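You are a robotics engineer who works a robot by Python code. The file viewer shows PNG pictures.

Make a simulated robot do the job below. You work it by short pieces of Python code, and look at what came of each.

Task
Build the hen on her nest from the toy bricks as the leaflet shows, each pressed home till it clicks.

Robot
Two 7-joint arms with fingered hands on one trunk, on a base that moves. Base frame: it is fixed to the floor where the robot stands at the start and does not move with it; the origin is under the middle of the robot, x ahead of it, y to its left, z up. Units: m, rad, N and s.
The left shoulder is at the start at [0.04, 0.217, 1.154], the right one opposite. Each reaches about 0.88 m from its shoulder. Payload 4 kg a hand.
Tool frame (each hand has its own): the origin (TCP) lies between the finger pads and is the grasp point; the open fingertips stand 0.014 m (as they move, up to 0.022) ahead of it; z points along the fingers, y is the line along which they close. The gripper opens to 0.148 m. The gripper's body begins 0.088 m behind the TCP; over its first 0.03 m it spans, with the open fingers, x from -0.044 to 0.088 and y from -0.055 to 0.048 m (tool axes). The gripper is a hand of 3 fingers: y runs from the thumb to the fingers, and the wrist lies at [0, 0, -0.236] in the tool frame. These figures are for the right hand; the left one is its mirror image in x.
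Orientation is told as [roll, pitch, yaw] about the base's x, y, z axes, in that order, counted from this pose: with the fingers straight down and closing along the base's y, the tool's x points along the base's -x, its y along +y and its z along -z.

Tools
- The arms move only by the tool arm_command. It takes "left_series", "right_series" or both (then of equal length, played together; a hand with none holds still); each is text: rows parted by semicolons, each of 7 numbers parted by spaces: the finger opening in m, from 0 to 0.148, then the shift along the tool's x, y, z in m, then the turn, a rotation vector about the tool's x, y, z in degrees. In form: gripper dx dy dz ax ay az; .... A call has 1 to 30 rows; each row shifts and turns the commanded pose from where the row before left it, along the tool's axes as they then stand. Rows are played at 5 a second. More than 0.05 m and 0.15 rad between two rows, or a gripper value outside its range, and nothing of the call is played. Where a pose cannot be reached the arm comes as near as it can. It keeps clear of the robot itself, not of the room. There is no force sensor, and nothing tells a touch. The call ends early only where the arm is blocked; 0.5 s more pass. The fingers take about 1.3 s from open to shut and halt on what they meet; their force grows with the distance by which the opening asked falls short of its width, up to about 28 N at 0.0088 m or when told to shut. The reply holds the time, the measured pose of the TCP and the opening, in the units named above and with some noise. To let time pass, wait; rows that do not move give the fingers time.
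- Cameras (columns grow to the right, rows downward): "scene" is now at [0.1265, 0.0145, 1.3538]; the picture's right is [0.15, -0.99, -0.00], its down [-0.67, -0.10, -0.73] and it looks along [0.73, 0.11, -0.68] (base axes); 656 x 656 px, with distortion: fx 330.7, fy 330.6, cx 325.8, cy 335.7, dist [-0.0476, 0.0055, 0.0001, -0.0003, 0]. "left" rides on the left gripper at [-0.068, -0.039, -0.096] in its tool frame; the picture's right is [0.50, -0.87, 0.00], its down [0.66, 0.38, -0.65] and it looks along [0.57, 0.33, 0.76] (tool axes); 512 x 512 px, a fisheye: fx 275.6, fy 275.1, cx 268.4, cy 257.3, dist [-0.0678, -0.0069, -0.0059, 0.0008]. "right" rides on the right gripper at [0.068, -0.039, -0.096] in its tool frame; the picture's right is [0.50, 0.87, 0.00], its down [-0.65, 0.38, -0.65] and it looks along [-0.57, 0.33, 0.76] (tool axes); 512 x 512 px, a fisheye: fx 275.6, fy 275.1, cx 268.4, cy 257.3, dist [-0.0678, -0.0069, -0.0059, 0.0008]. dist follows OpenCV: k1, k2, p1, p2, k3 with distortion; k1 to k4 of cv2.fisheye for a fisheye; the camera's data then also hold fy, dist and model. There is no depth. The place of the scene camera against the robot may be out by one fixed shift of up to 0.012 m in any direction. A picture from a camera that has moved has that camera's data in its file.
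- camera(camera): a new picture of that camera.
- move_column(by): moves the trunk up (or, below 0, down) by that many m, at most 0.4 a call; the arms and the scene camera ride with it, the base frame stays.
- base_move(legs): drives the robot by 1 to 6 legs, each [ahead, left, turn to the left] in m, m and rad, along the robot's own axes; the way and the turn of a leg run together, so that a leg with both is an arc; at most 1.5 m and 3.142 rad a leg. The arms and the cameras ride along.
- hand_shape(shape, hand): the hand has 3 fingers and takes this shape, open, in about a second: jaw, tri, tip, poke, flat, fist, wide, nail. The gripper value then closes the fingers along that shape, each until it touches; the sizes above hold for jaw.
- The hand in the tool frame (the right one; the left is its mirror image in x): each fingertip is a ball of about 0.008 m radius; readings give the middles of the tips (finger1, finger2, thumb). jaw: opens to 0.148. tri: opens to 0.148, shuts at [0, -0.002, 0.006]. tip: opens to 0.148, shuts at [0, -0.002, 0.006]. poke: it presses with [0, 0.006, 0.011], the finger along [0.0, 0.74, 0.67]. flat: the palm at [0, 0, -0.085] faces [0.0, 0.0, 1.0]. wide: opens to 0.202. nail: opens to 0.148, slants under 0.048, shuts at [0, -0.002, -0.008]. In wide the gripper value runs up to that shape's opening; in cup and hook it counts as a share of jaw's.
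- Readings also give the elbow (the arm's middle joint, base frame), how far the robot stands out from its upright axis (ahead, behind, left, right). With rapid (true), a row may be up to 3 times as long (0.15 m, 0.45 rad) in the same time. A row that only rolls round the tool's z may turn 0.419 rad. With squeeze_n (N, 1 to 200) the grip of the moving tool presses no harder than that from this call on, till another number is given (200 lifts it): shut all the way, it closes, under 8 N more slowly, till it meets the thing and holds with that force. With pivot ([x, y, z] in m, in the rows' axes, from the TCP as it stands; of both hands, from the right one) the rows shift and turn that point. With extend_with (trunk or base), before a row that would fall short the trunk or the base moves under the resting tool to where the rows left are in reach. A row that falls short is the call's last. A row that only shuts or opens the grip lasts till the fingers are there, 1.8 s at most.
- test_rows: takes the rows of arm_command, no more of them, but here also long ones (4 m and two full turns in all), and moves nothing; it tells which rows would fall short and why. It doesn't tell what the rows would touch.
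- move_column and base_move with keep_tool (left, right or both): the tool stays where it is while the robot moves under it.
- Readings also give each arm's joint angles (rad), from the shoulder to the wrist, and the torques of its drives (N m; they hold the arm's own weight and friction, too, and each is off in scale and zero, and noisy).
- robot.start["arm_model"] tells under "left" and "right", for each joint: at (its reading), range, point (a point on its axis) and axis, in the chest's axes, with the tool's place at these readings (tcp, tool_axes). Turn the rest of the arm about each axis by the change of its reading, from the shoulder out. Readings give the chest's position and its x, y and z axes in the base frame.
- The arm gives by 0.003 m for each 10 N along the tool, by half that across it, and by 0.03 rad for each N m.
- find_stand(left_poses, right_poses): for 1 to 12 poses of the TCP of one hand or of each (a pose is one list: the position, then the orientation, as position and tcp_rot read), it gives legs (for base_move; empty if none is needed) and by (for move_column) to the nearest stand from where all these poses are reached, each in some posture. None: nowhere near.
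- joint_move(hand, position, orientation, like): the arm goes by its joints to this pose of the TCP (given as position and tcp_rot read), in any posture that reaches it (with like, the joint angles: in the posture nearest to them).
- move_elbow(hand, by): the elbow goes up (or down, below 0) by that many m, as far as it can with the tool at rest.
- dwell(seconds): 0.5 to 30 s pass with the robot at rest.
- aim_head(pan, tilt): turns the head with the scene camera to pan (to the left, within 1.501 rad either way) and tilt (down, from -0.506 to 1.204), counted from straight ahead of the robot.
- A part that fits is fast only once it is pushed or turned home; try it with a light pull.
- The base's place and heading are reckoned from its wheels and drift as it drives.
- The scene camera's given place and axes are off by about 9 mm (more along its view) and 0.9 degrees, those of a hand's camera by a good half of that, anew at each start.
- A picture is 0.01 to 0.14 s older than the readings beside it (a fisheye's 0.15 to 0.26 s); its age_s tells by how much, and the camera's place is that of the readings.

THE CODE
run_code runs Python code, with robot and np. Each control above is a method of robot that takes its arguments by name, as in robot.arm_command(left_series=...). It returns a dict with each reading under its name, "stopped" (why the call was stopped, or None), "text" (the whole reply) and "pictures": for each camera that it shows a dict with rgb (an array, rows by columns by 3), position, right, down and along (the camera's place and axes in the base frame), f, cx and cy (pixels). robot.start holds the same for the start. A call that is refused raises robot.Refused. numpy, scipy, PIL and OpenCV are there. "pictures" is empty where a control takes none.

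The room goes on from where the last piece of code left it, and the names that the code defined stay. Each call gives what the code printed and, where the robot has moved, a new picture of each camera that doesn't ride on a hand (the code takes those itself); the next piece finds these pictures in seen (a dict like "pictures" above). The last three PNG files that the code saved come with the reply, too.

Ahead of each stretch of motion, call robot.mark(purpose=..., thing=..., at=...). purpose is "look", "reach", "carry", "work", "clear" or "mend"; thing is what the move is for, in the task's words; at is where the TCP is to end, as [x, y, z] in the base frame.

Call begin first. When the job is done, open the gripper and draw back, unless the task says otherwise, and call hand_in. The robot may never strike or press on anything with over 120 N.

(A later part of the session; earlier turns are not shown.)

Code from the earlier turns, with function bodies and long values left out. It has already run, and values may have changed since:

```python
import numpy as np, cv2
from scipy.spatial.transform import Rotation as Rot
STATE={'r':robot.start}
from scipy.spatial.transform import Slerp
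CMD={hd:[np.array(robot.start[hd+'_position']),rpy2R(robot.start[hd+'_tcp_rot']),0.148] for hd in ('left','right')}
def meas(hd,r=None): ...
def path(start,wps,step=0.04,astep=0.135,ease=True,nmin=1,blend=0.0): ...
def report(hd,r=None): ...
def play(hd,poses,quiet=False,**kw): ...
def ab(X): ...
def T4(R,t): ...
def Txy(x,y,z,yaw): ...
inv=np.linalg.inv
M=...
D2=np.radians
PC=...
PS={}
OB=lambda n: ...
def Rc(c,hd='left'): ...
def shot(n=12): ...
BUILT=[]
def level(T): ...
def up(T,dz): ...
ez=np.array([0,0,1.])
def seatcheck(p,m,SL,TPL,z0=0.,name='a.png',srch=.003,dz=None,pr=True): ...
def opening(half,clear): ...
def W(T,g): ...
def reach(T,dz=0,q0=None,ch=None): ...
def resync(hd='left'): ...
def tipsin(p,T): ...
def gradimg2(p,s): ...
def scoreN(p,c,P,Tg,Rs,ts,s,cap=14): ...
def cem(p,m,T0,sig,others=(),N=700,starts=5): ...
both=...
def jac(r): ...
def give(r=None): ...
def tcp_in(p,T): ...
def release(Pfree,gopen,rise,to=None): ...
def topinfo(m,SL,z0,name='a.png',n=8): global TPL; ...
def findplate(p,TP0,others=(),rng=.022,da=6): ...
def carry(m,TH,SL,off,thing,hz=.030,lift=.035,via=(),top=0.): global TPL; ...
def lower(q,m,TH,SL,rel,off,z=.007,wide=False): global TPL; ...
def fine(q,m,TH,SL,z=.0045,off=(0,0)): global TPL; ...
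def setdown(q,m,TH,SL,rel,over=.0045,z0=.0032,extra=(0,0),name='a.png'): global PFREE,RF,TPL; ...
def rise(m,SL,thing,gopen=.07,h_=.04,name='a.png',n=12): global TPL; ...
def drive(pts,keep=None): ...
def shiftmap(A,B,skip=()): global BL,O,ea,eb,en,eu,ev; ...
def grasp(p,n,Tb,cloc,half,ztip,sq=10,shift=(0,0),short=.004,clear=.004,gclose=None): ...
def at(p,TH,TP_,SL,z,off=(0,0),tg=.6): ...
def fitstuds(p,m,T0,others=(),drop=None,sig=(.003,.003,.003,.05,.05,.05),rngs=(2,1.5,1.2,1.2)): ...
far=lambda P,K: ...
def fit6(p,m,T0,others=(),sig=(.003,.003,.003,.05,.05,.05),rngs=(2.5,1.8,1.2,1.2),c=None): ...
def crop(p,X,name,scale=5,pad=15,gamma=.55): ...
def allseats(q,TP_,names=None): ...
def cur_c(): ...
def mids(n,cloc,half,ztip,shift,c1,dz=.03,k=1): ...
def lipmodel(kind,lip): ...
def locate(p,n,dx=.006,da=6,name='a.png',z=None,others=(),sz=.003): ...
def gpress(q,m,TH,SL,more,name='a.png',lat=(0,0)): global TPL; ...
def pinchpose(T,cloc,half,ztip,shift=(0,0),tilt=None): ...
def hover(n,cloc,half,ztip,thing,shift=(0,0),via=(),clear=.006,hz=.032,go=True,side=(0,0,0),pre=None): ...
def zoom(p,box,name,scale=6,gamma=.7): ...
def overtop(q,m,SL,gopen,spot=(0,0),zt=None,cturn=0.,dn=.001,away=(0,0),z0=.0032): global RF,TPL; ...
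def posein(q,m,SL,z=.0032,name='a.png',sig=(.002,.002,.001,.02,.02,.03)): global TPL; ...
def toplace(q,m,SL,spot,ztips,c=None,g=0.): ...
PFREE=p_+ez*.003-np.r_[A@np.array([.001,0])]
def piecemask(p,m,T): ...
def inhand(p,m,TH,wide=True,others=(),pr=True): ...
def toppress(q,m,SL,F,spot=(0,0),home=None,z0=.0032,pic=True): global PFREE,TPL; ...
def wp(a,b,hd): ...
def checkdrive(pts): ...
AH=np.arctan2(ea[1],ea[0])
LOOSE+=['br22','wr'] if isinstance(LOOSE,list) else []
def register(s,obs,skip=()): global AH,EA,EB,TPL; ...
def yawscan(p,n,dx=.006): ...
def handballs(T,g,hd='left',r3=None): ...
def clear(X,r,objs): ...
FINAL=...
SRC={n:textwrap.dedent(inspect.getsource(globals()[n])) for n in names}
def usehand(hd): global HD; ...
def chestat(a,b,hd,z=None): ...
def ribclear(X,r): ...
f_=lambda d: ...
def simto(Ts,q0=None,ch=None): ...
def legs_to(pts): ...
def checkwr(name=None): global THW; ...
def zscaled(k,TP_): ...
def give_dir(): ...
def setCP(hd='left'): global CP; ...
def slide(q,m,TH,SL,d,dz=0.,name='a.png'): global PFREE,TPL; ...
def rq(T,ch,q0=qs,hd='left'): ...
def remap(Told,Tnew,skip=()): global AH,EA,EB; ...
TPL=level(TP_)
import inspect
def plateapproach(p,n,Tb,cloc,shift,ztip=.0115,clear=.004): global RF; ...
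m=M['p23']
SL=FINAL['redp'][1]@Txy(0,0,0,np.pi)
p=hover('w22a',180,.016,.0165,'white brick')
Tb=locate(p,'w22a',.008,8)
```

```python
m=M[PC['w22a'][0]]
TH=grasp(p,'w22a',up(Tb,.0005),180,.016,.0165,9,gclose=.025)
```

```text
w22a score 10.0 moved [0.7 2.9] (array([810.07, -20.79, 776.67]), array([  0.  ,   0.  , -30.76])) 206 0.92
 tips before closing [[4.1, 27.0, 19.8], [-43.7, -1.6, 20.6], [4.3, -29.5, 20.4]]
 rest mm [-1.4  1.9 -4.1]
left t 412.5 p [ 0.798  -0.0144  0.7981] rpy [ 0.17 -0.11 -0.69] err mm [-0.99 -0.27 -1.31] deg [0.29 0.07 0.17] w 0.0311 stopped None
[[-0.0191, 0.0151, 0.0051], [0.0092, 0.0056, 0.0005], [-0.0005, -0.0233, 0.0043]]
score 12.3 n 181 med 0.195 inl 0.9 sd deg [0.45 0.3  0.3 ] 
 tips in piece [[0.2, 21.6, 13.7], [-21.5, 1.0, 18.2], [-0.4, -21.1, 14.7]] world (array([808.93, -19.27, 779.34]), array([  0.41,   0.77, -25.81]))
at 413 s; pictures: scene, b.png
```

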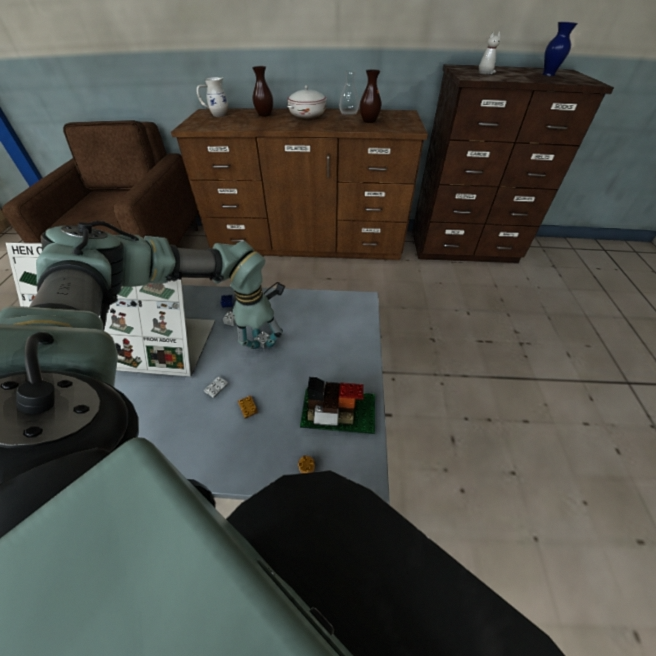

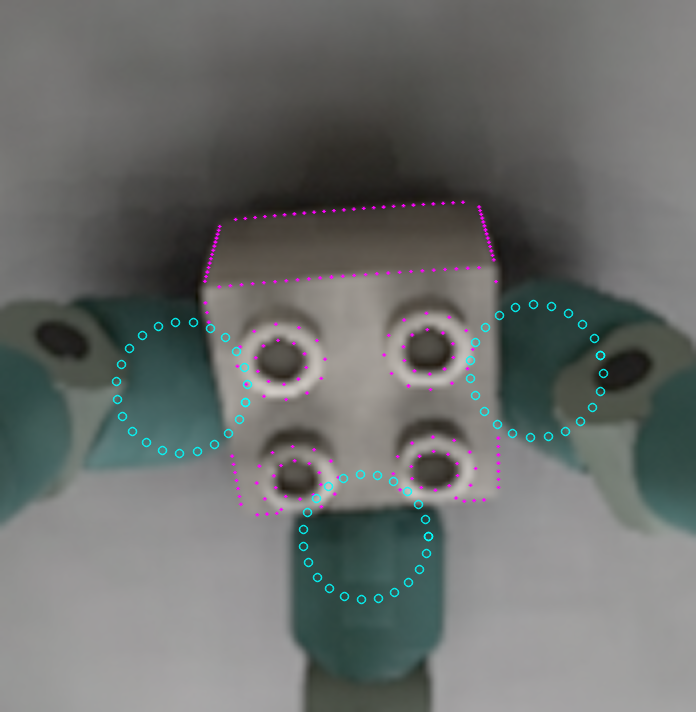

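```python
q=shot(8);TH=inhand(q,m,TH@Txy(0,0,0,D2(4)))
SL=FINAL['w22a'][1]
q,TH,rel=carry(m,TH,SL,(0,0),'white brick',hz=.02,lift=.07,top=.003)
```

```text
score 11.9 n 182 med 0.189 inl 0.92 sd deg [0.45 0.29 0.3 ] 
 tips in piece [[0.2, 21.6, 13.7], [-21.5, 1.0, 18.1], [-0.4, -21.1, 14.7]] world (array([808.93, -19.3 , 779.36]), array([  0.35,   0.79, -25.73]))
15 every row is in reach leaflet 0.083 (np.float64(0.077), array([ 1.3 ,  0.98, -1.59,  2.1 , -2.34,  1.71, -1.48]), np.float64(0.0))
left t 416.3 p [ 0.6446 -0.2504  0.9055] rpy [ -0.46  -0.69 -61.02] err mm [ 0.46 -2.84 -2.28] deg [-0.11 -0.12  0.12] w 0.0312 stopped None
[1.304, 0.981, -1.597, 2.11, -2.349, 1.703, -1.459] [[-0.0226, 0.0131, 0.0043], [0.0092, 0.0056, 0.0005], [0.0003, -0.0239, 0.0061]]
score 12.6 n 185 med 0.151 inl 0.91 sd deg [0.58 0.3  0.36] 
 tips in piece [[-0.4, 22.2, 15.0], [-23.5, -0.8, 19.2], [-0.5, -21.4, 13.8]] world (array([ 644.87, -263.51,  886.53]), array([  0.55,  -0.98, -92.72]))
plate (array([ 642.82, -239.5 ,  785.75]), array([ -0.04,  -0.04, -86.2 ])) n 940 med 0.106 inl 0.96
piece in its slot: mm, deg (array([ 8.17,  0.39, 17.56]), array([ 0.58, -0.93, -6.52]))
at 416 s; pictures: scene, a.png
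```

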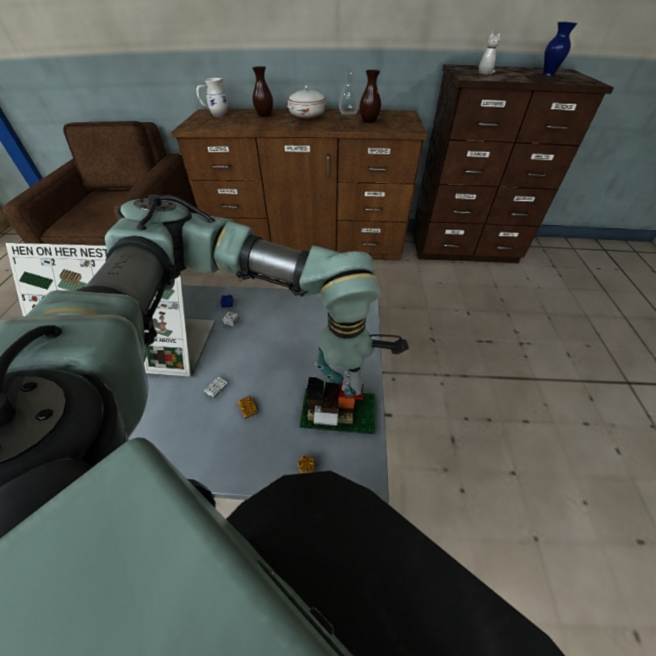

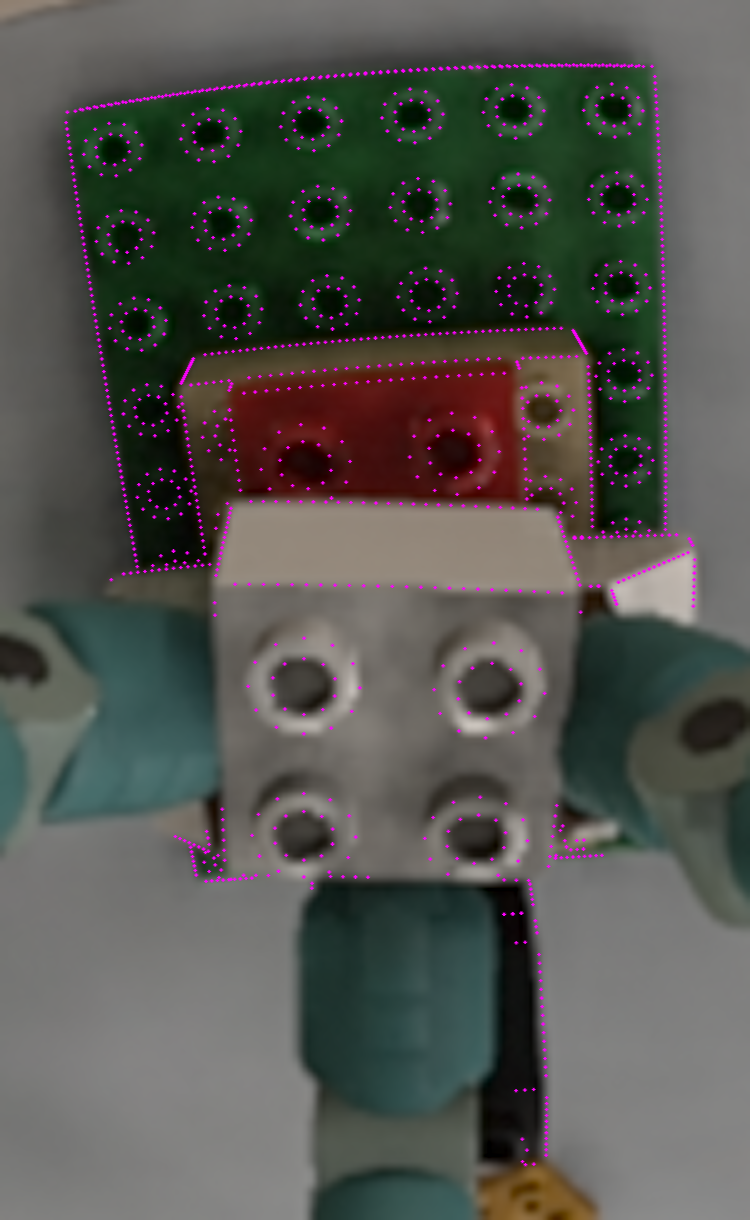

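```python
w=at(q,TH,TPL,SL,.0058,(0.001,0))
pp=path(CMD['left'],[(w[0]+ez*.006,w[1],w[2])],step=.005,astep=.05,ease=False);pp+=path(pp[-1],[w],step=.004,ease=False);pp+=[pp[-1]]*3
play('left',pp);q=shot();TH,TPL,rel=both(q,m,TH,SL,TPL)
```

```text
left t 418.0 p [ 0.6429 -0.2429  0.8957] rpy [ -0.4    0.   -54.66] err mm [ 1.05 -2.08 -0.44] deg [-0.06 -0.15 -0.05] w 0.0312 stopped None
score 11.9 n 191 med 0.153 inl 0.9 sd deg [0.67 0.31 0.39] 
 tips in piece [[-1.2, 20.6, 14.4], [-23.2, -0.7, 19.5], [-0.4, -21.5, 14.2]] world (array([ 644.54, -254.03,  874.36]), array([  0.76,  -0.24, -85.7 ]))
plate (array([ 642.92, -240.73,  784.85]), array([ -0.03,  -0.04, -86.06])) n 944 med 0.116 inl 0.93
piece in its slot: mm, deg (array([-2.55,  0.65,  6.31]), array([ 0.79, -0.19,  0.35]))
at 418 s; pictures: scene, a.png
```

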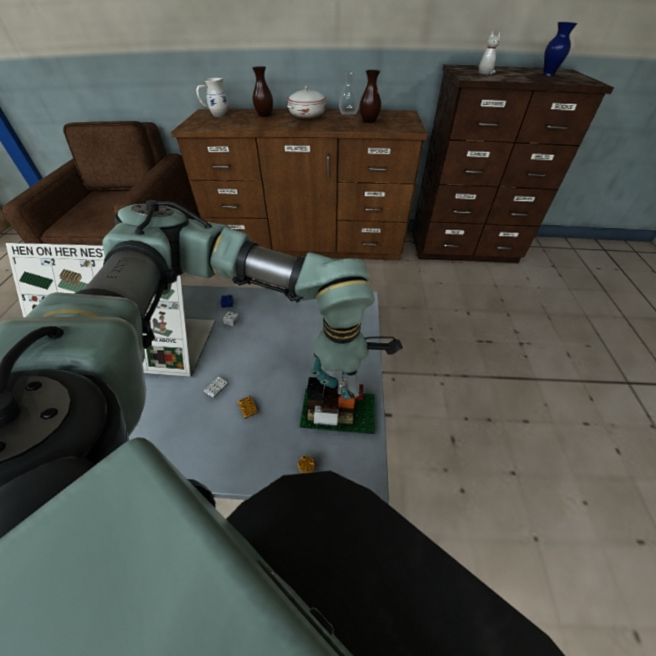

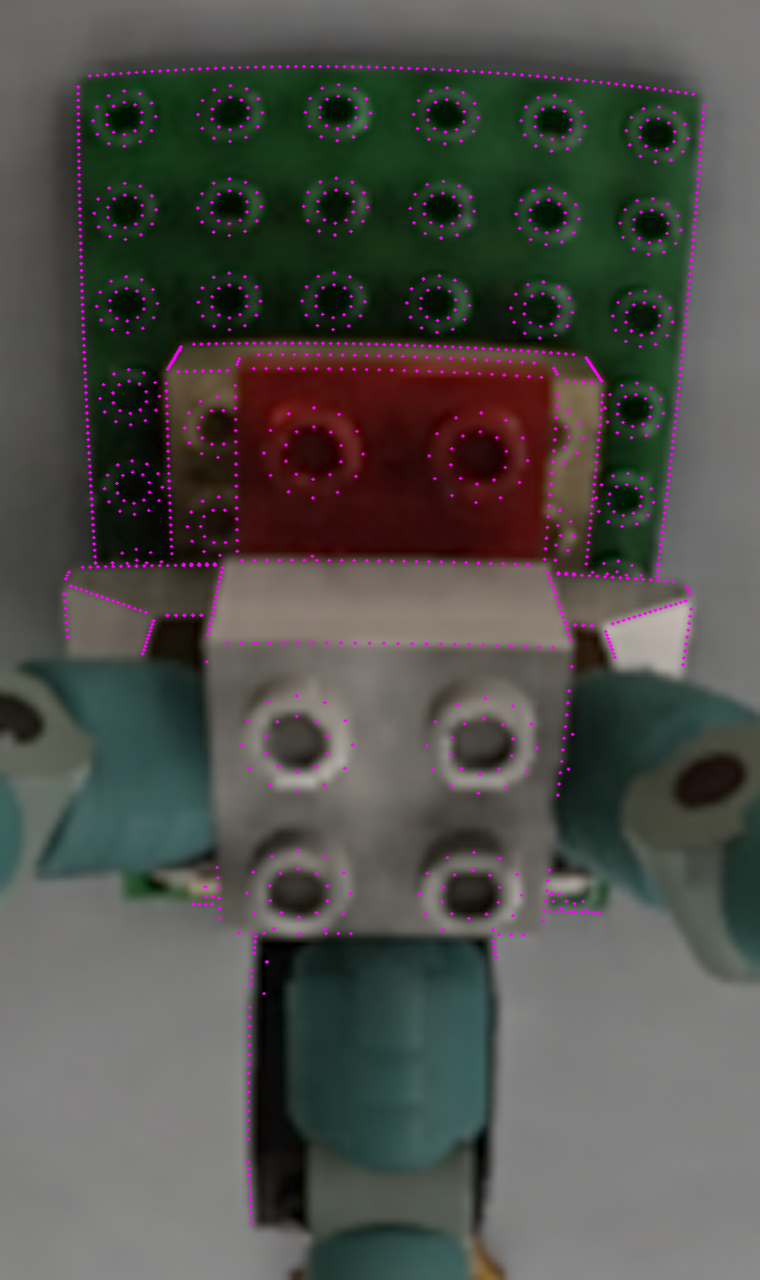

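```python
q,TH,rel=fine(q,m,TH,SL,z=.0055,off=(-.0007,.0002))
```

```text
left t 418.8 p [ 0.6405 -0.2425  0.8947] rpy [ -0.69   0.8  -54.72] err mm [-1.23  0.3  -0.66] deg [0.32 0.09 0.25] w 0.0312 stopped None
score 11.8 n 191 med 0.154 inl 0.87 sd deg [0.62 0.31 0.39] 
 tips in piece [[-1.4, 20.5, 14.3], [-23.3, -0.8, 19.1], [-0.5, -21.6, 13.8]] world (array([ 643.71, -254.66,  874.19]), array([ -0.08,   0.48, -85.69]))
plate (array([ 643.29, -240.48,  784.38]), array([  0.  ,  -0.05, -86.  ])) n 957 med 0.139 inl 0.94
piece in its slot: mm, deg (array([-1.74, -0.57,  6.59]), array([-0.08,  0.53,  0.31]))
at 419 s; pictures: scene, a.png
```

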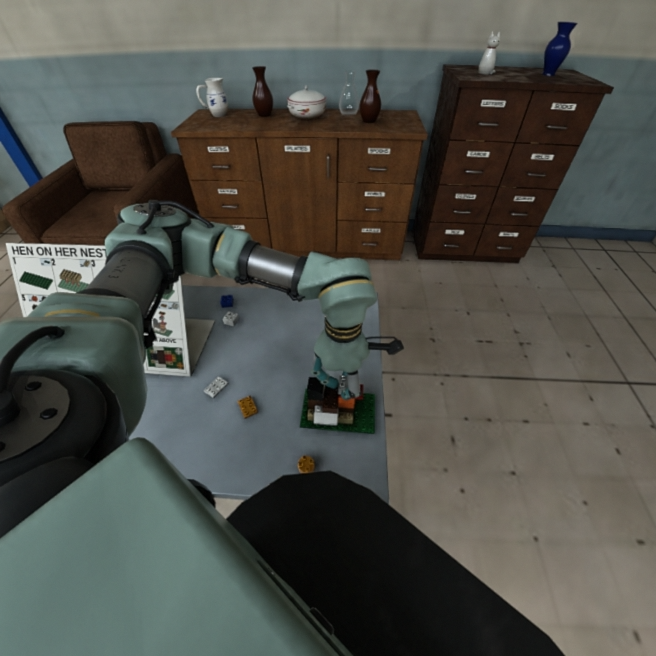

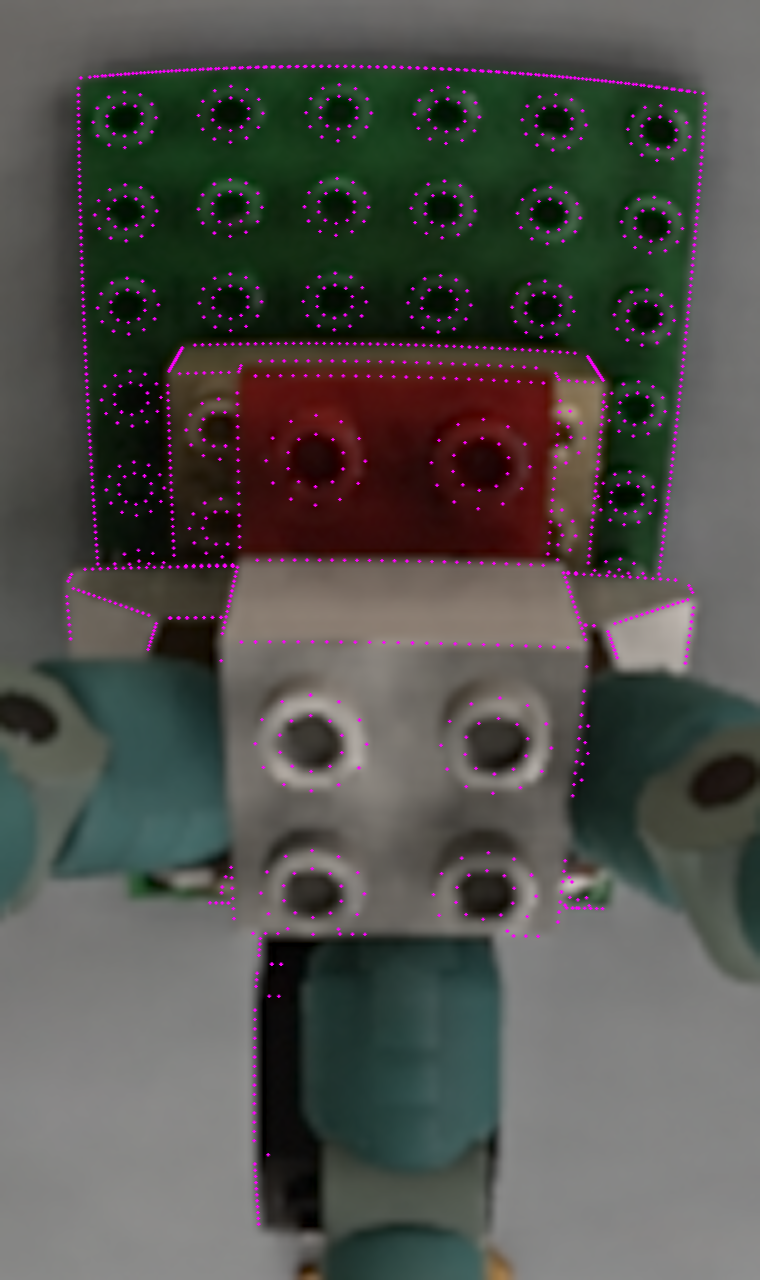

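```python
robot.mark(purpose='work',thing='white brick',at=list(map(float,(TPL@SL@inv(TH))[:3,3])))
setCP()
q,TH,rel=setdown(q,m,TH,SL,rel,over=.0025,extra=(0,-.0001))
```

```text
CP [ 0.02  0.17 -1.  ]
left t 420.0 p [ 0.6412 -0.245   0.891 ] rpy [ -0.57   0.63 -54.77] err mm [-1.16 -0.92  1.53] deg [ 0.24 -0.11  0.19] w 0.0318 stopped None
F [-0.3  0.9  4.2] [[-0.0206, 0.0126, 0.0051], [0.0092, 0.0056, 0.0005], [0.0003, -0.0226, 0.0042]]
score 11.5 n 184 med 0.169 inl 0.86 sd deg [0.65 0.33 0.33] 
 tips in piece [[-1.0, 20.6, 13.8], [-23.2, -0.5, 18.1], [-1.3, -20.3, 14.7]] world (array([ 645.23, -256.71,  871.25]), array([ -0.78,   1.09, -85.12]))
plate (array([ 644.73, -240.74,  784.34]), array([ -0.04,  -0.08, -86.06])) n 968 med 0.135 inl 0.94
piece in its slot: mm, deg (array([ 0.09, -0.65,  3.69]), array([-0.74,  1.17,  0.94]))
at 420 s; pictures: scene, a.png
```

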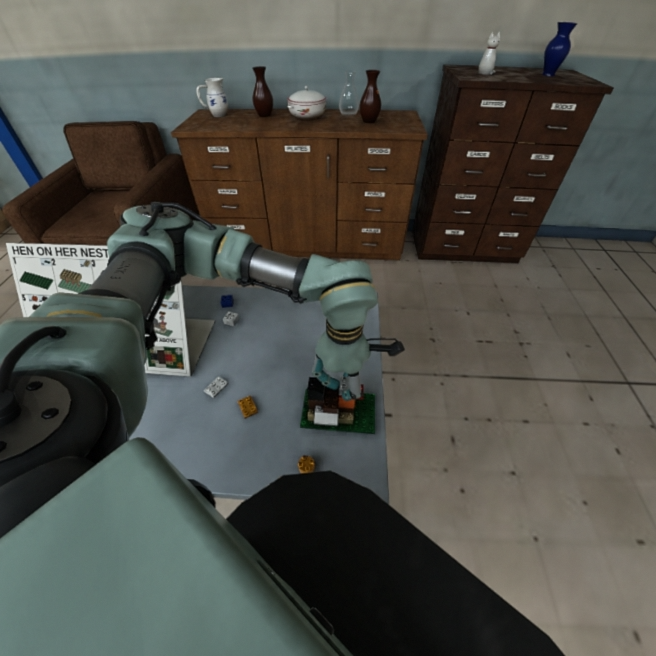

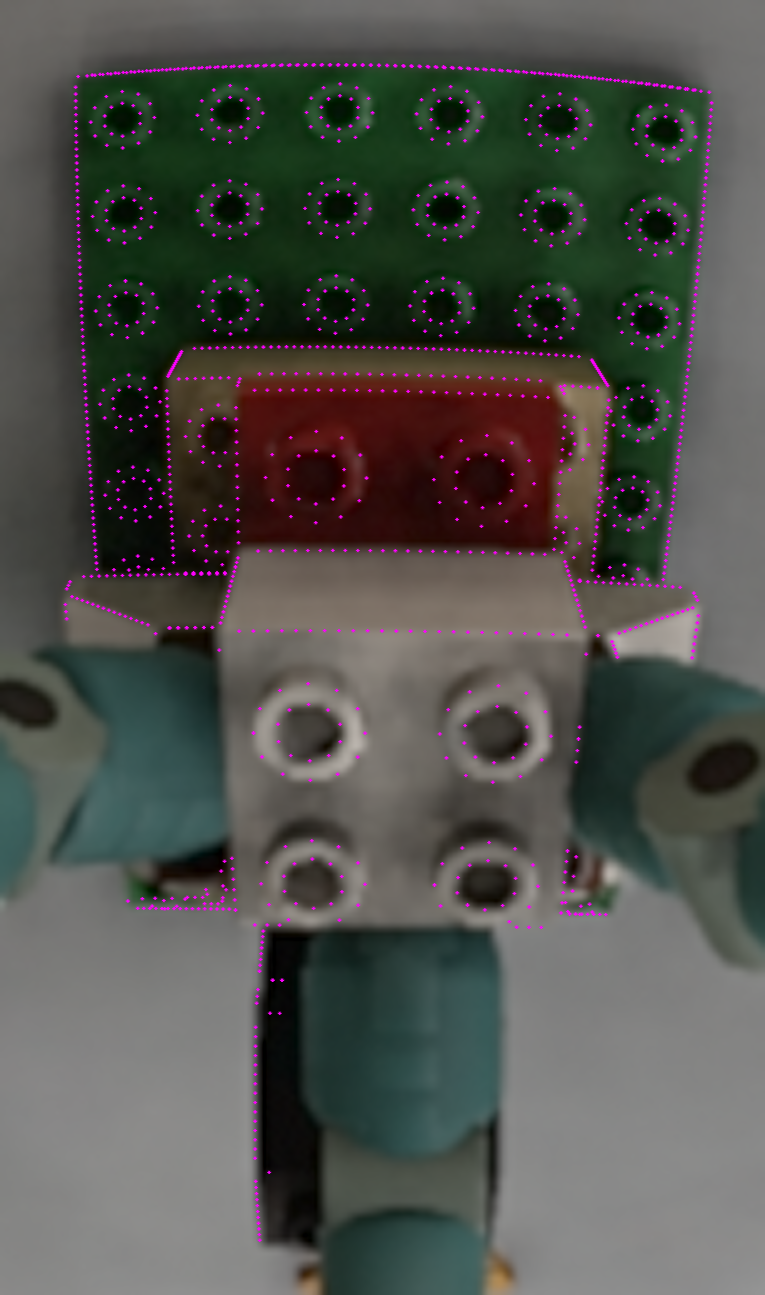

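```python
q,TH,rel=slide(q,m,TH,SL,(0,.0011))
```

```text
left t 420.7 p [ 0.6422 -0.2454  0.8908] rpy [ -0.69   0.74 -54.77] err mm [-1.26 -1.39  1.33] deg [0.27 0.05 0.2 ] w 0.0318 stopped None
F [-1.7  0.4  3.9]
score 11.7 n 190 med 0.139 inl 0.91 sd deg [0.65 0.3  0.35] 
 tips in piece [[-0.9, 20.6, 13.9], [-23.0, -0.6, 18.7], [-0.9, -20.3, 15.1]] world (array([ 645.52, -256.15,  870.96]), array([ -0.51,   0.02, -85.51]))
plate (array([ 644.34, -240.86,  785.11]), array([ -0.02,  -0.08, -85.71])) n 949 med 0.133 inl 0.94
piece in its slot: mm, deg (array([-0.54,  0.01,  2.63]), array([-0.49,  0.1 ,  0.2 ]))
at 421 s; pictures: scene, a.png
```

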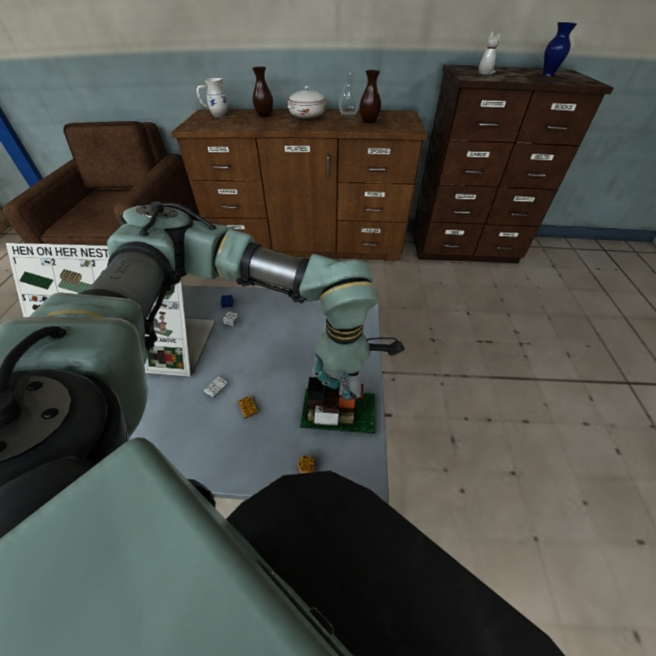

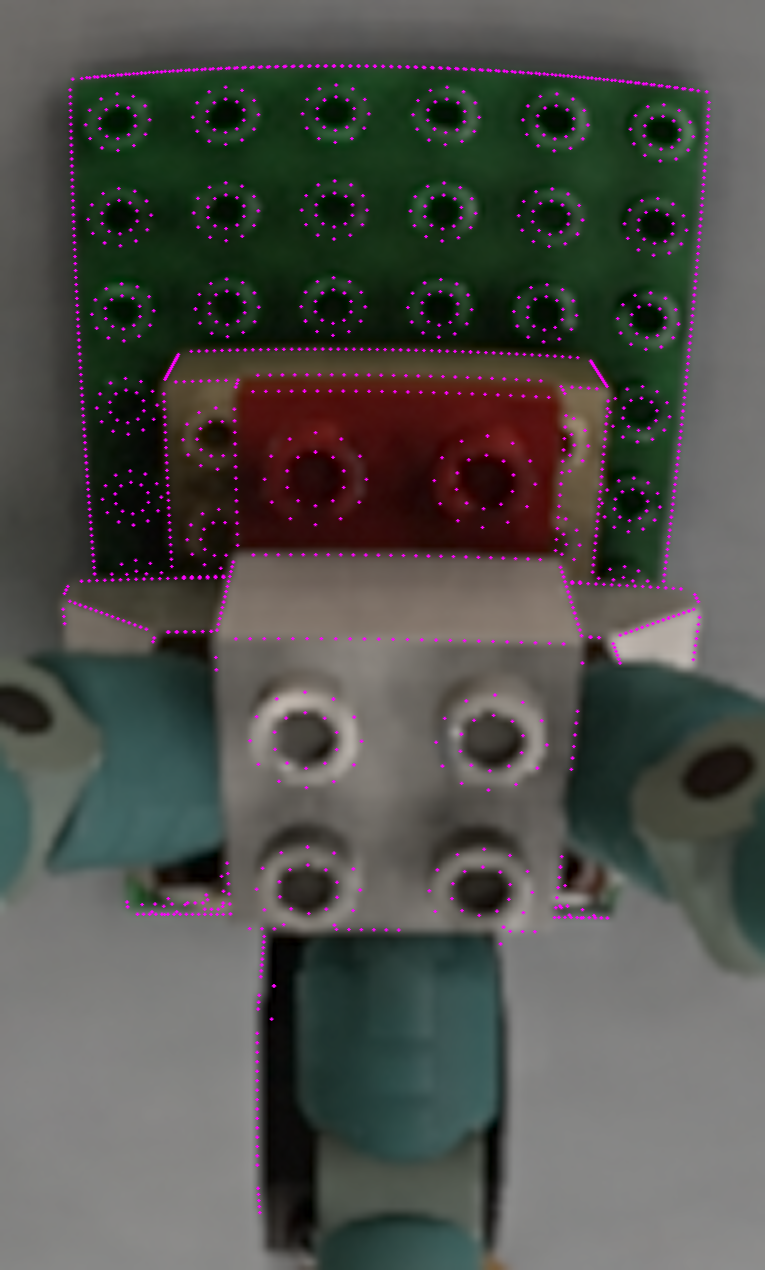

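```python
q,TH,rel=gpress(q,m,TH,SL,.0095,lat=(.0004,0))
```

```text
left t 421.9 p [ 0.6422 -0.2457  0.8841] rpy [ -0.86   0.06 -54.72] err mm [-1.47 -2.9   4.13] deg [-0.39 -0.2   0.25] w 0.0329 stopped None
F [-2.5  0.6 17.3] [[-0.0217, 0.0134, 0.0042], [0.0092, 0.0056, 0.0005], [0.0003, -0.0226, 0.0042]]
score 11.9 n 158 med 0.188 inl 0.89 sd deg [0.61 0.53 0.34] 
 tips in piece [[0.1, 21.6, 12.9], [-22.7, -0.7, 16.7], [-0.8, -20.6, 13.0]] world (array([ 644.05, -256.38,  866.88]), array([ -0.65,  -0.5 , -85.05]))
plate (array([ 642.73, -240.9 ,  784.29]), array([ -0.05,  -0.04, -85.27])) n 952 med 0.124 inl 0.94
piece in its slot: mm, deg (array([-0.41, -0.02, -0.62]), array([-0.6 , -0.47,  0.22]))
at 422 s; pictures: scene, a.png
```

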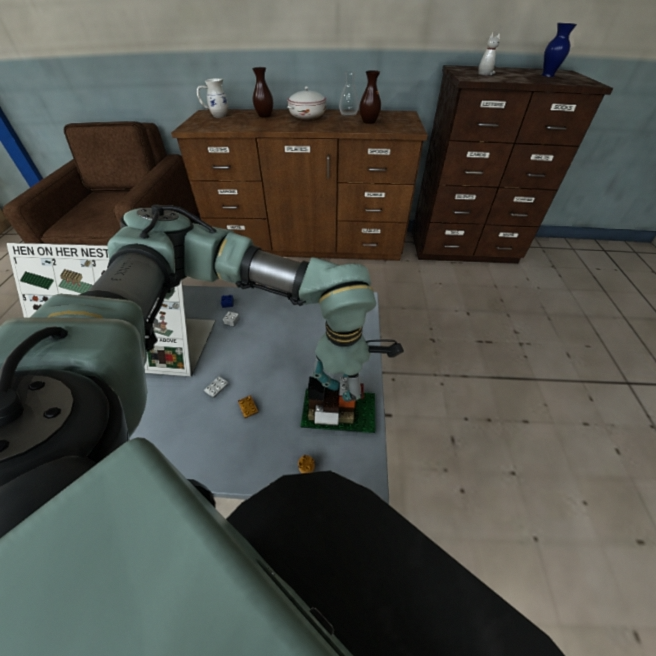

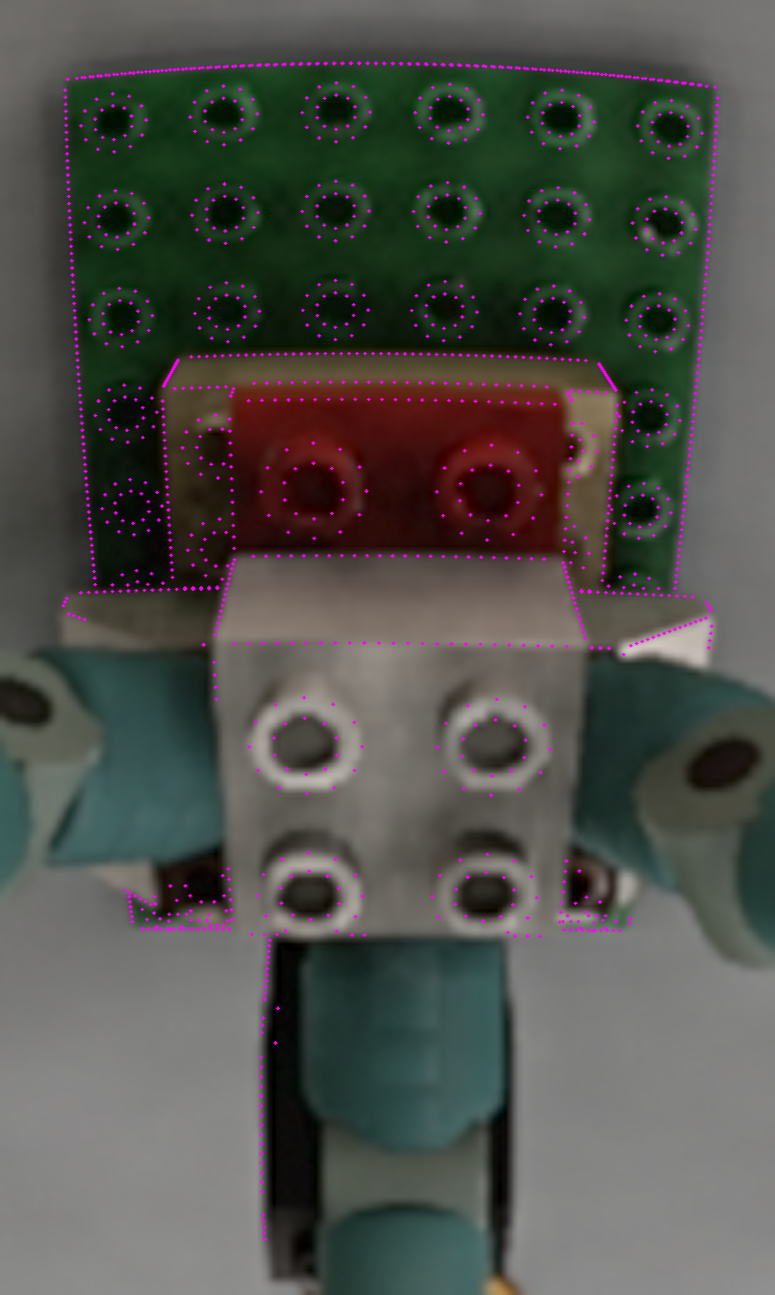

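```python
SRC['letgo']='''def letgo(q,m,SL,thing,gopen,gnext,dn=.005,h_=.042,name='a.png'):
    global TPL
    p,R,g=CMD['left'];P0=PFREE-ez*dn;robot.mark(purpose='clear',thing=thing,at=list(map(float,P0+ez*h_)))
    pp=[(P0,R,g),(P0,R,(g+gopen)/2),(P0,R,gopen),(P0+ez*.006,R,gopen),(P0+ez*h_*.45,R,gopen),(P0+ez*h_*.85,R,gnext),(P0+ez*h_,R,gnext),(P0+ez*h_,R,gnext)]
    play('left',pp);q=shot(12);TP_,rel=seatcheck(q,m,SL,TPL,0.,name=name,srch=.004);TPL=level(TP_);return q,rel
'''
exec(SRC['letgo'])
def pathclear(pp,skip=(),extra=()):
    objs=[(n_,m_,TPL@S_) for n_,m_,S_ in BUILT]+[(n,)+OB(n) for n in LOOSE if n not in skip]+list(extra);o=[]
    for P,R,g in pp:
        X,r=handballs(T4(R,P),g,HD);o.append(clear(X,r,objs))
    return [(round(a*1000),b) for a,b,c in o]
print(PFREE,CMD['left'][0])
q,rel=letgo(q,m,SL,'white brick',opening(.016,.002),opening(.016,.005))
```

```text
[ 0.6434 -0.2444  0.892 ] [ 0.6437 -0.2428  0.88  ]
left t 424.2 p [ 0.6426 -0.2442  0.9284] rpy [ -0.69   0.52 -54.72] err mm [-0.81  0.23 -0.57] deg [ 0.08 -0.08  0.25] w 0.0498 stopped None
plate (array([ 644.28, -241.9 ,  786.8 ]), array([ -0.04,  -0.06, -85.37])) n 1261 med 0.108 inl 0.94
score 12.0 n 229 inl 0.97 in slot: mm, deg (array([-0.17,  0.05,  0.56]), array([-0.01,  0.3 ,  0.19])) bottom z 0.5..0.6
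at 424 s; pictures: scene, a.png
```

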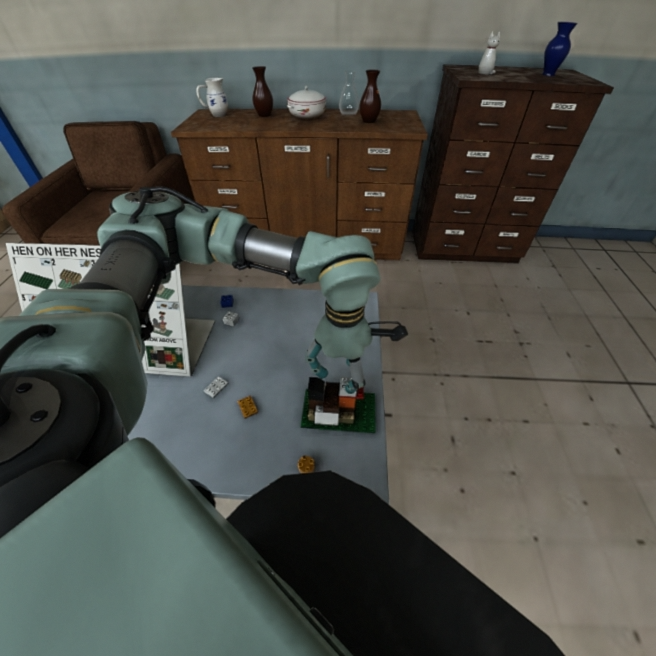

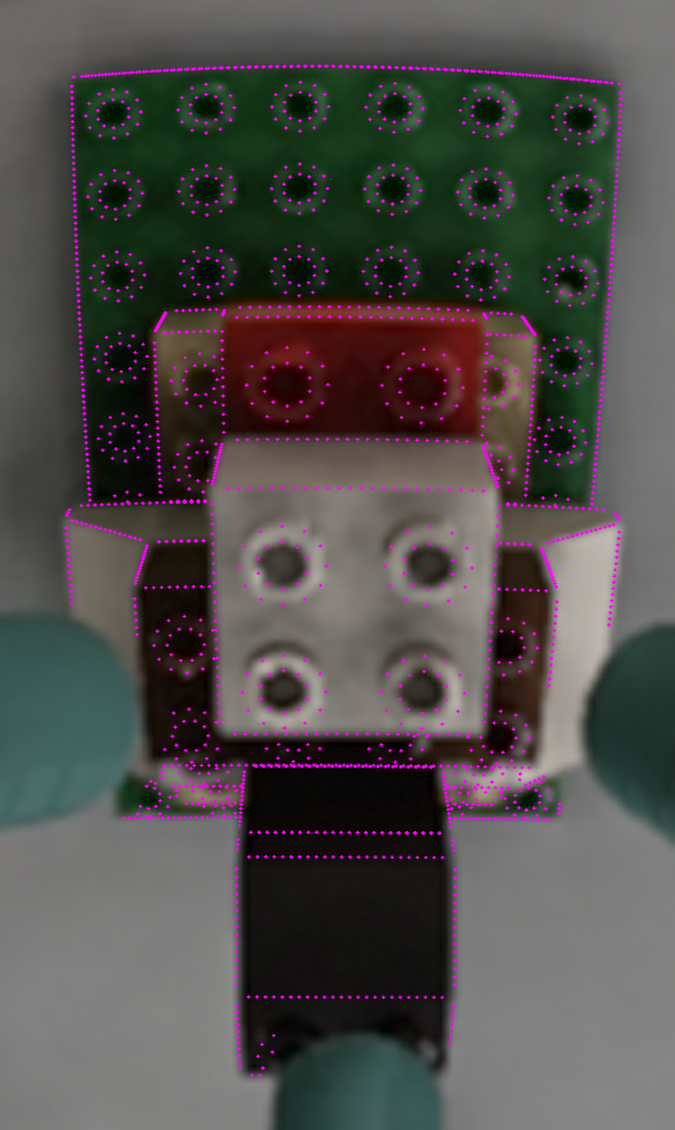

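```python
BUILT.append(('w22a',m,SL));TILT=0
print(ab(PS['yelp'][:2]),np.degrees(PS['yelp'][2]-AH))
Tg=pinchpose(OB('yelp')[1],180,.016,.0133,(-.008,0));hv=up(Tg,.032);P0,R0,g0=CMD['left'];g=opening(.016,.006)
Rm=Slerp([0,1],Rot.from_matrix([R0,hv[:3,:3]]))(.7).as_matrix();vv=P0+(hv[:3,3]-P0)*.7;vv[2]=.925
pp=path(CMD['left'],[(vv,Rm,g),(hv[:3,3]+[0,-.012,.035],hv[:3,:3],g),W(hv,g)],blend=1.)
print(pathclear(pp,('yelp',)))
p=hover('yelp',180,.016,.0133,'yellow plate',(-.008,0),via=[(vv,Rm,g)],pre=(0,-.012,.035),go=False)
X,r=handballs(Tg,g);print(clear(X,r,[(n,)+OB(n) for n in LOOSE if n!='yelp']))
```

```text
[[0.1868 0.3047]] 31.435523219016968
[(22, 'w22a'), (22, 'w22a'), (22, 'w22a'), (23, 'w22a'), (26, 'blks'), (25, 'blks'), (25, 'blks'), (24, 'blks'), (24, 'blks'), (26, 'blks'), (32, 'blks'), (38, 'blks'), (43, 'blks'), (47, 'blks'), (57, 'blks'), (68, 'blks'), (80, 'blks'), (77, 'wp'), (67, 'wp')]
18 every row is in reach leaflet 0.135 (np.float64(0.181), array([ 0.84,  1.48, -1.52,  2.22, -2.42,  1.27, -0.29]), np.float64(0.0001))
(np.float64(0.052), 'wp', 11)
at 424 s; pictures: scene
```

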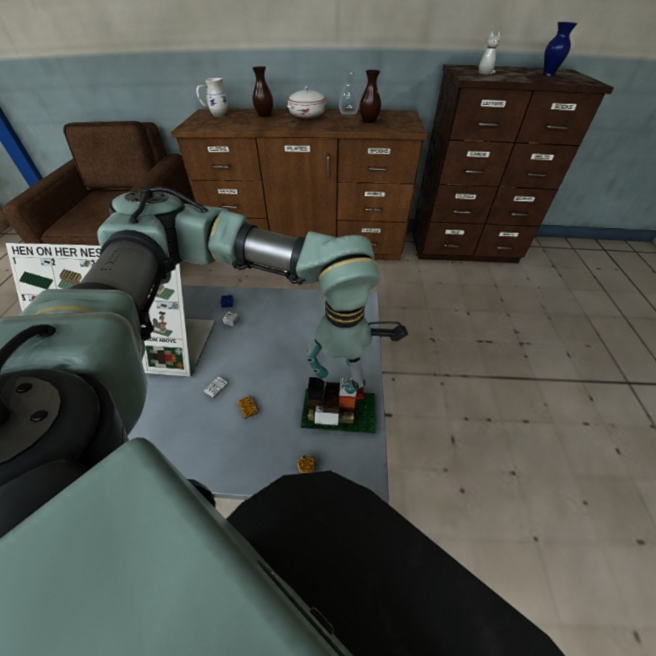

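```python
p=hover('yelp',180,.016,.0133,'yellow plate',(-.008,0),via=[(vv,Rm,g)],pre=(0,-.012,.035))
Tb=locate(p,'yelp',.012,10)
```

```text
18 every row is in reach leaflet 0.135 (np.float64(0.181), array([ 0.84,  1.48, -1.52,  2.22, -2.42,  1.27, -0.29]), np.float64(0.0001))
left t 428.8 p [ 0.6021 -0.0532  0.8328] rpy [-0.    1.95 12.99] err mm [ 0.33 -2.09  1.5 ] deg [ -0.94  -0.09 -54.86] w 0.0516 stopped None
[0.812, 1.484, -1.494, 2.229, -2.424, 1.269, -0.283]
yelp score 11.1 moved [-1.5 -1.9] (array([617.53, -39.58, 777.92]), array([ 0.  ,  0.  , 37.97])) 245 0.96
at 429 s; pictures: scene, a.png
```

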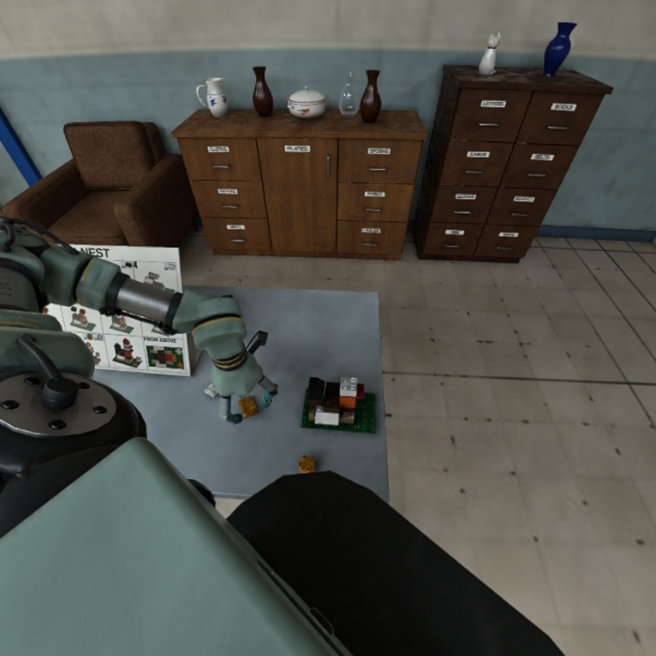

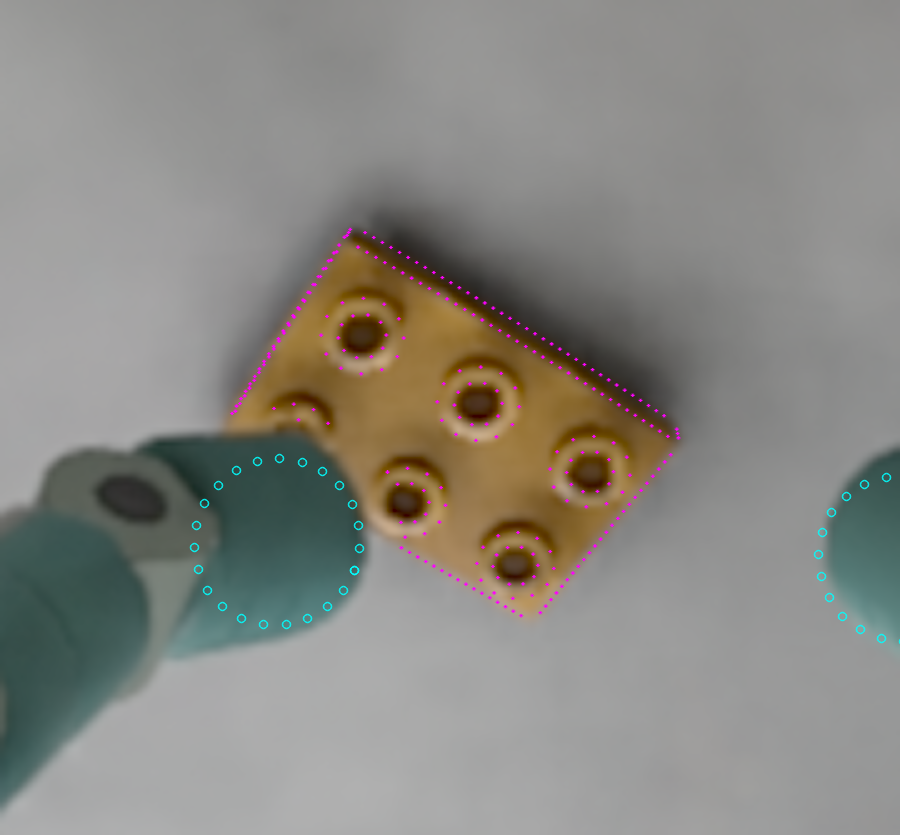

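```python
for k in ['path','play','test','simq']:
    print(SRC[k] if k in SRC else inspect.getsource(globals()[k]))
print([round(np.degrees(np.arctan2(R[1,0],R[0,0]))) for P,R,g in pp]);print(CMD['left'],meas('left'))
print(STATE['r']['text'][:1500])
```

```text
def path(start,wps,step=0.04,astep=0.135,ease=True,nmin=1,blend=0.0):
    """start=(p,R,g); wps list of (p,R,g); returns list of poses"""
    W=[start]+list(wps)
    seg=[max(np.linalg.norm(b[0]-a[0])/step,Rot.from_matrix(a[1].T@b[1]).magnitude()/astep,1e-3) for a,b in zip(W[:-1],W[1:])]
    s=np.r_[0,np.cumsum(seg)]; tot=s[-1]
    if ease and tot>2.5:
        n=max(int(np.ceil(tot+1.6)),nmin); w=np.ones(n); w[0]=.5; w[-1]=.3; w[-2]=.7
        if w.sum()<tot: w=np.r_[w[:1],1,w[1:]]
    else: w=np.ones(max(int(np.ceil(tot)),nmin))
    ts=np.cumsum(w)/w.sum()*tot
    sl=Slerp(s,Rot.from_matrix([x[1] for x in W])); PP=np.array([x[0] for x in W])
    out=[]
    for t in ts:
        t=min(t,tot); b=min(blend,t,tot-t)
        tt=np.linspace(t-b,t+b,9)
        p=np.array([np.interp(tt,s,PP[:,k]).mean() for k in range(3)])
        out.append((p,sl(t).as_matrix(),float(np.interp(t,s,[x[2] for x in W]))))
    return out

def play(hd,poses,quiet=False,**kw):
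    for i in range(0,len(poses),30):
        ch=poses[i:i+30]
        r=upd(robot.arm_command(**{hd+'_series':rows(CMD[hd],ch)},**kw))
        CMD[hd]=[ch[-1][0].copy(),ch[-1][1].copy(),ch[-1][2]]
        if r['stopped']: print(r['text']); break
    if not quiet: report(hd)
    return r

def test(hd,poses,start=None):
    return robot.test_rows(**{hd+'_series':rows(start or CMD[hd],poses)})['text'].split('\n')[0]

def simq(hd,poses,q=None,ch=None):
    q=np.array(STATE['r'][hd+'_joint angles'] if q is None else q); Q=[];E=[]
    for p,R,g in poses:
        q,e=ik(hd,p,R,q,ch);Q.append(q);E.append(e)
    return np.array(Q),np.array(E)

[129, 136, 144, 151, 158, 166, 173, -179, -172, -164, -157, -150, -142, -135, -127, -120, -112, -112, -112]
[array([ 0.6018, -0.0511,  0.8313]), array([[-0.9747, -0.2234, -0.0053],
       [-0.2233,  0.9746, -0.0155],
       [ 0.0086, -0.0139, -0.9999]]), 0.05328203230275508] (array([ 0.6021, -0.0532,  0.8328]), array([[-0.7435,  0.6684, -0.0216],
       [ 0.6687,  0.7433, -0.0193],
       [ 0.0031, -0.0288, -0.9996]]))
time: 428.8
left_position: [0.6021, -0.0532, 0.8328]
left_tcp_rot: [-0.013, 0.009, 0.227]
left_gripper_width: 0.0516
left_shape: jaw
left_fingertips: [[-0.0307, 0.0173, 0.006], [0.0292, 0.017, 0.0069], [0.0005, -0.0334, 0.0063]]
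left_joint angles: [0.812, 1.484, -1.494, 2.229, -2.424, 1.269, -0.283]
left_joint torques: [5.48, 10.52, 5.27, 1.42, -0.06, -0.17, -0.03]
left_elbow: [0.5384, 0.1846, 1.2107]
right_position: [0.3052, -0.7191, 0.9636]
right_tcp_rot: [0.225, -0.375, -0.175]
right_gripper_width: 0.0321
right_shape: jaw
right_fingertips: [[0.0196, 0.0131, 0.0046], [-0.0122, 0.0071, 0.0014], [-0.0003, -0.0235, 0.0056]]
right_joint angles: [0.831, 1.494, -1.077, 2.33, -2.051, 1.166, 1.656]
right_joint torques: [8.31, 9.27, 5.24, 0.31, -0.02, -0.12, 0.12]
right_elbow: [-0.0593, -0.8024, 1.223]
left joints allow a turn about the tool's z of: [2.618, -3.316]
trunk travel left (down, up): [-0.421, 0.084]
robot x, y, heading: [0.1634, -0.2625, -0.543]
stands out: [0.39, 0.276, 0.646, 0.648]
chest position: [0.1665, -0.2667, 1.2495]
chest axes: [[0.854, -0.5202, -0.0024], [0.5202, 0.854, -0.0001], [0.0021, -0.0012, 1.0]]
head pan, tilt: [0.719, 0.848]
at 429 s; pictures: none, as the robot has not moved
```

```python
import types,builtins
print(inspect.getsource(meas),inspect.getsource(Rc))
R0=np.diag([-1.,1.,-1.])
def gl(co):
    import dis
    s={i.argval for i in dis.get_instructions(co) if i.opname in('LOAD_GLOBAL',)}
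    for c_ in co.co_consts:
        if isinstance(c_,types.CodeType): s|=gl(c_)
    return s
used={}
for k_,f_ in list(globals().items()):
    if isinstance(f_,types.FunctionType) and f_.__globals__ is globals():
        for n_ in gl(f_.__code__):
            if n_ in globals() and not callable(globals()[n_]) and not isinstance(globals()[n_],types.ModuleType): used.setdefault(n_,[]).append(k_)
print({k:v[:3] for k,v in used.items()})
report('left')
```

```text
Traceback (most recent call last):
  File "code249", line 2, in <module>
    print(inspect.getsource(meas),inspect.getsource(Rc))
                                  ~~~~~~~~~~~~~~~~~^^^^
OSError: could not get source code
at 429 s; pictures: none, as the robot has not moved
```

```python
import types,dis
R0=np.diag([-1.,1.,-1.])
def gl(co):
    s={i.argval for i in dis.get_instructions(co) if i.opname in('LOAD_GLOBAL',)}
    for c_ in co.co_consts:
        if isinstance(c_,types.CodeType): s|=gl(c_)
    return s
used={}
for k_,f_ in list(globals().items()):
    if isinstance(f_,types.FunctionType) and f_.__globals__ is globals():
        for n_ in gl(f_.__code__):
            if n_ in globals() and not callable(globals()[n_]) and not isinstance(globals()[n_],types.ModuleType): used.setdefault(n_,[]).append(k_)
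print({k:v[:2] for k,v in used.items()})
report('left');print(cur_c(),np.round(Rc(D2(150)),3))
```

```text
{'R0': ['rpy2R', 'R2rpy'], 'STATE': ['chest', 'snap'], 'AM': ['fk', 'ik'], 'robot': ['snap', 'play'], 'CAL': ['cal', 'runBA'], 'L0': ['res', 'campose'], 'names': ['res'], 'Rr0': ['res', 'campose'], 'S0': ['res'], 'F': ['res'], 'en': ['lookpose', 'lookpose2'], 'CAMT': ['lookpose', 'campose'], 'BL': ['lookpose', 'lookpose2'], 'eu': ['lookpose', 'lookpose2'], 'ev': ['lookpose', 'lookpose2'], 'MKL': ['vis'], 'LOG': ['upd'], 'CMD': ['report', 'play'], 'eb': ['ab', 'xy'], 'O': ['ab', 'xy'], 'ea': ['ab', 'xy'], 'PT': ['mkmodel', 'slot'], 'CLR': ['mkmodel'], 'LIP': ['mkmodel'], 'HB': ['mkmodel'], 'RH': ['samples'], 'HS': ['samples', 'hit'], 'RS': ['hit', '_samples0'], 'GAM': ['findedges'], 'KW': ['fitgen', 'edgeset'], 'ZT': ['fitflat', 'OB'], 'M': ['buildall', 'OB'], 'PC': ['buildall', 'OB'], 'pics': ['buildall'], 'use': ['buildall'], 'nm': ['buildall', 'resBA'], 'PS': ['OB', 'runBA'], 'S2': ['resBA'], 'ES': ['resBA'], 'LB': ['resBA'], 'grp': ['resBA', 'runBA'], 'S1': ['resBA'], 'SP': ['resBA'], 'LA': ['resBA'], 'LD': ['runBA'], 'TP': ['runBA'], 'BUILT': ['structure', 'allseats'], 'RF': ['pressinfo', 'topinfo'], 'TPL': ['pressinfo', 'topinfo'], 'ez': ['pinchpose', 'release'], 'TILT': ['pinchpose'], 'RT': ['pinchpose', 'opening'], 'RNG': ['cem', 'findplate'], 'cj': ['give'], 'LOOSE': ['grasp', 'shiftmap'], 'PFREE': ['setdown', 'overtop'], 'CP': ['setdown', 'toppress'], 'src': ['lipmodel'], 'AH': ['wp', 'register'], 'hz': ['register'], 'SRC': ['usehand'], 'Xr': ['f_'], 'w_': ['f_'], 'pr2': ['f_'], 'Rp': ['f_'], 'HD': ['simto', 'checkwr'], 'THW': ['checkwr'], 'THW_log': ['checkwr']}
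left t 428.8 p [ 0.6021 -0.0532  0.8328] rpy [-0.74  0.52 13.01] err mm [ 0.33 -2.09  1.5 ] deg [0.05 0.03 0.1 ] w 0.0516 stopped None
162.90615902646525 [[-1.  0.  0.]
 [ 0.  1.  0.]
 [ 0.  0. -1.]]
at 429 s; pictures: none, as the robot has not moved
```

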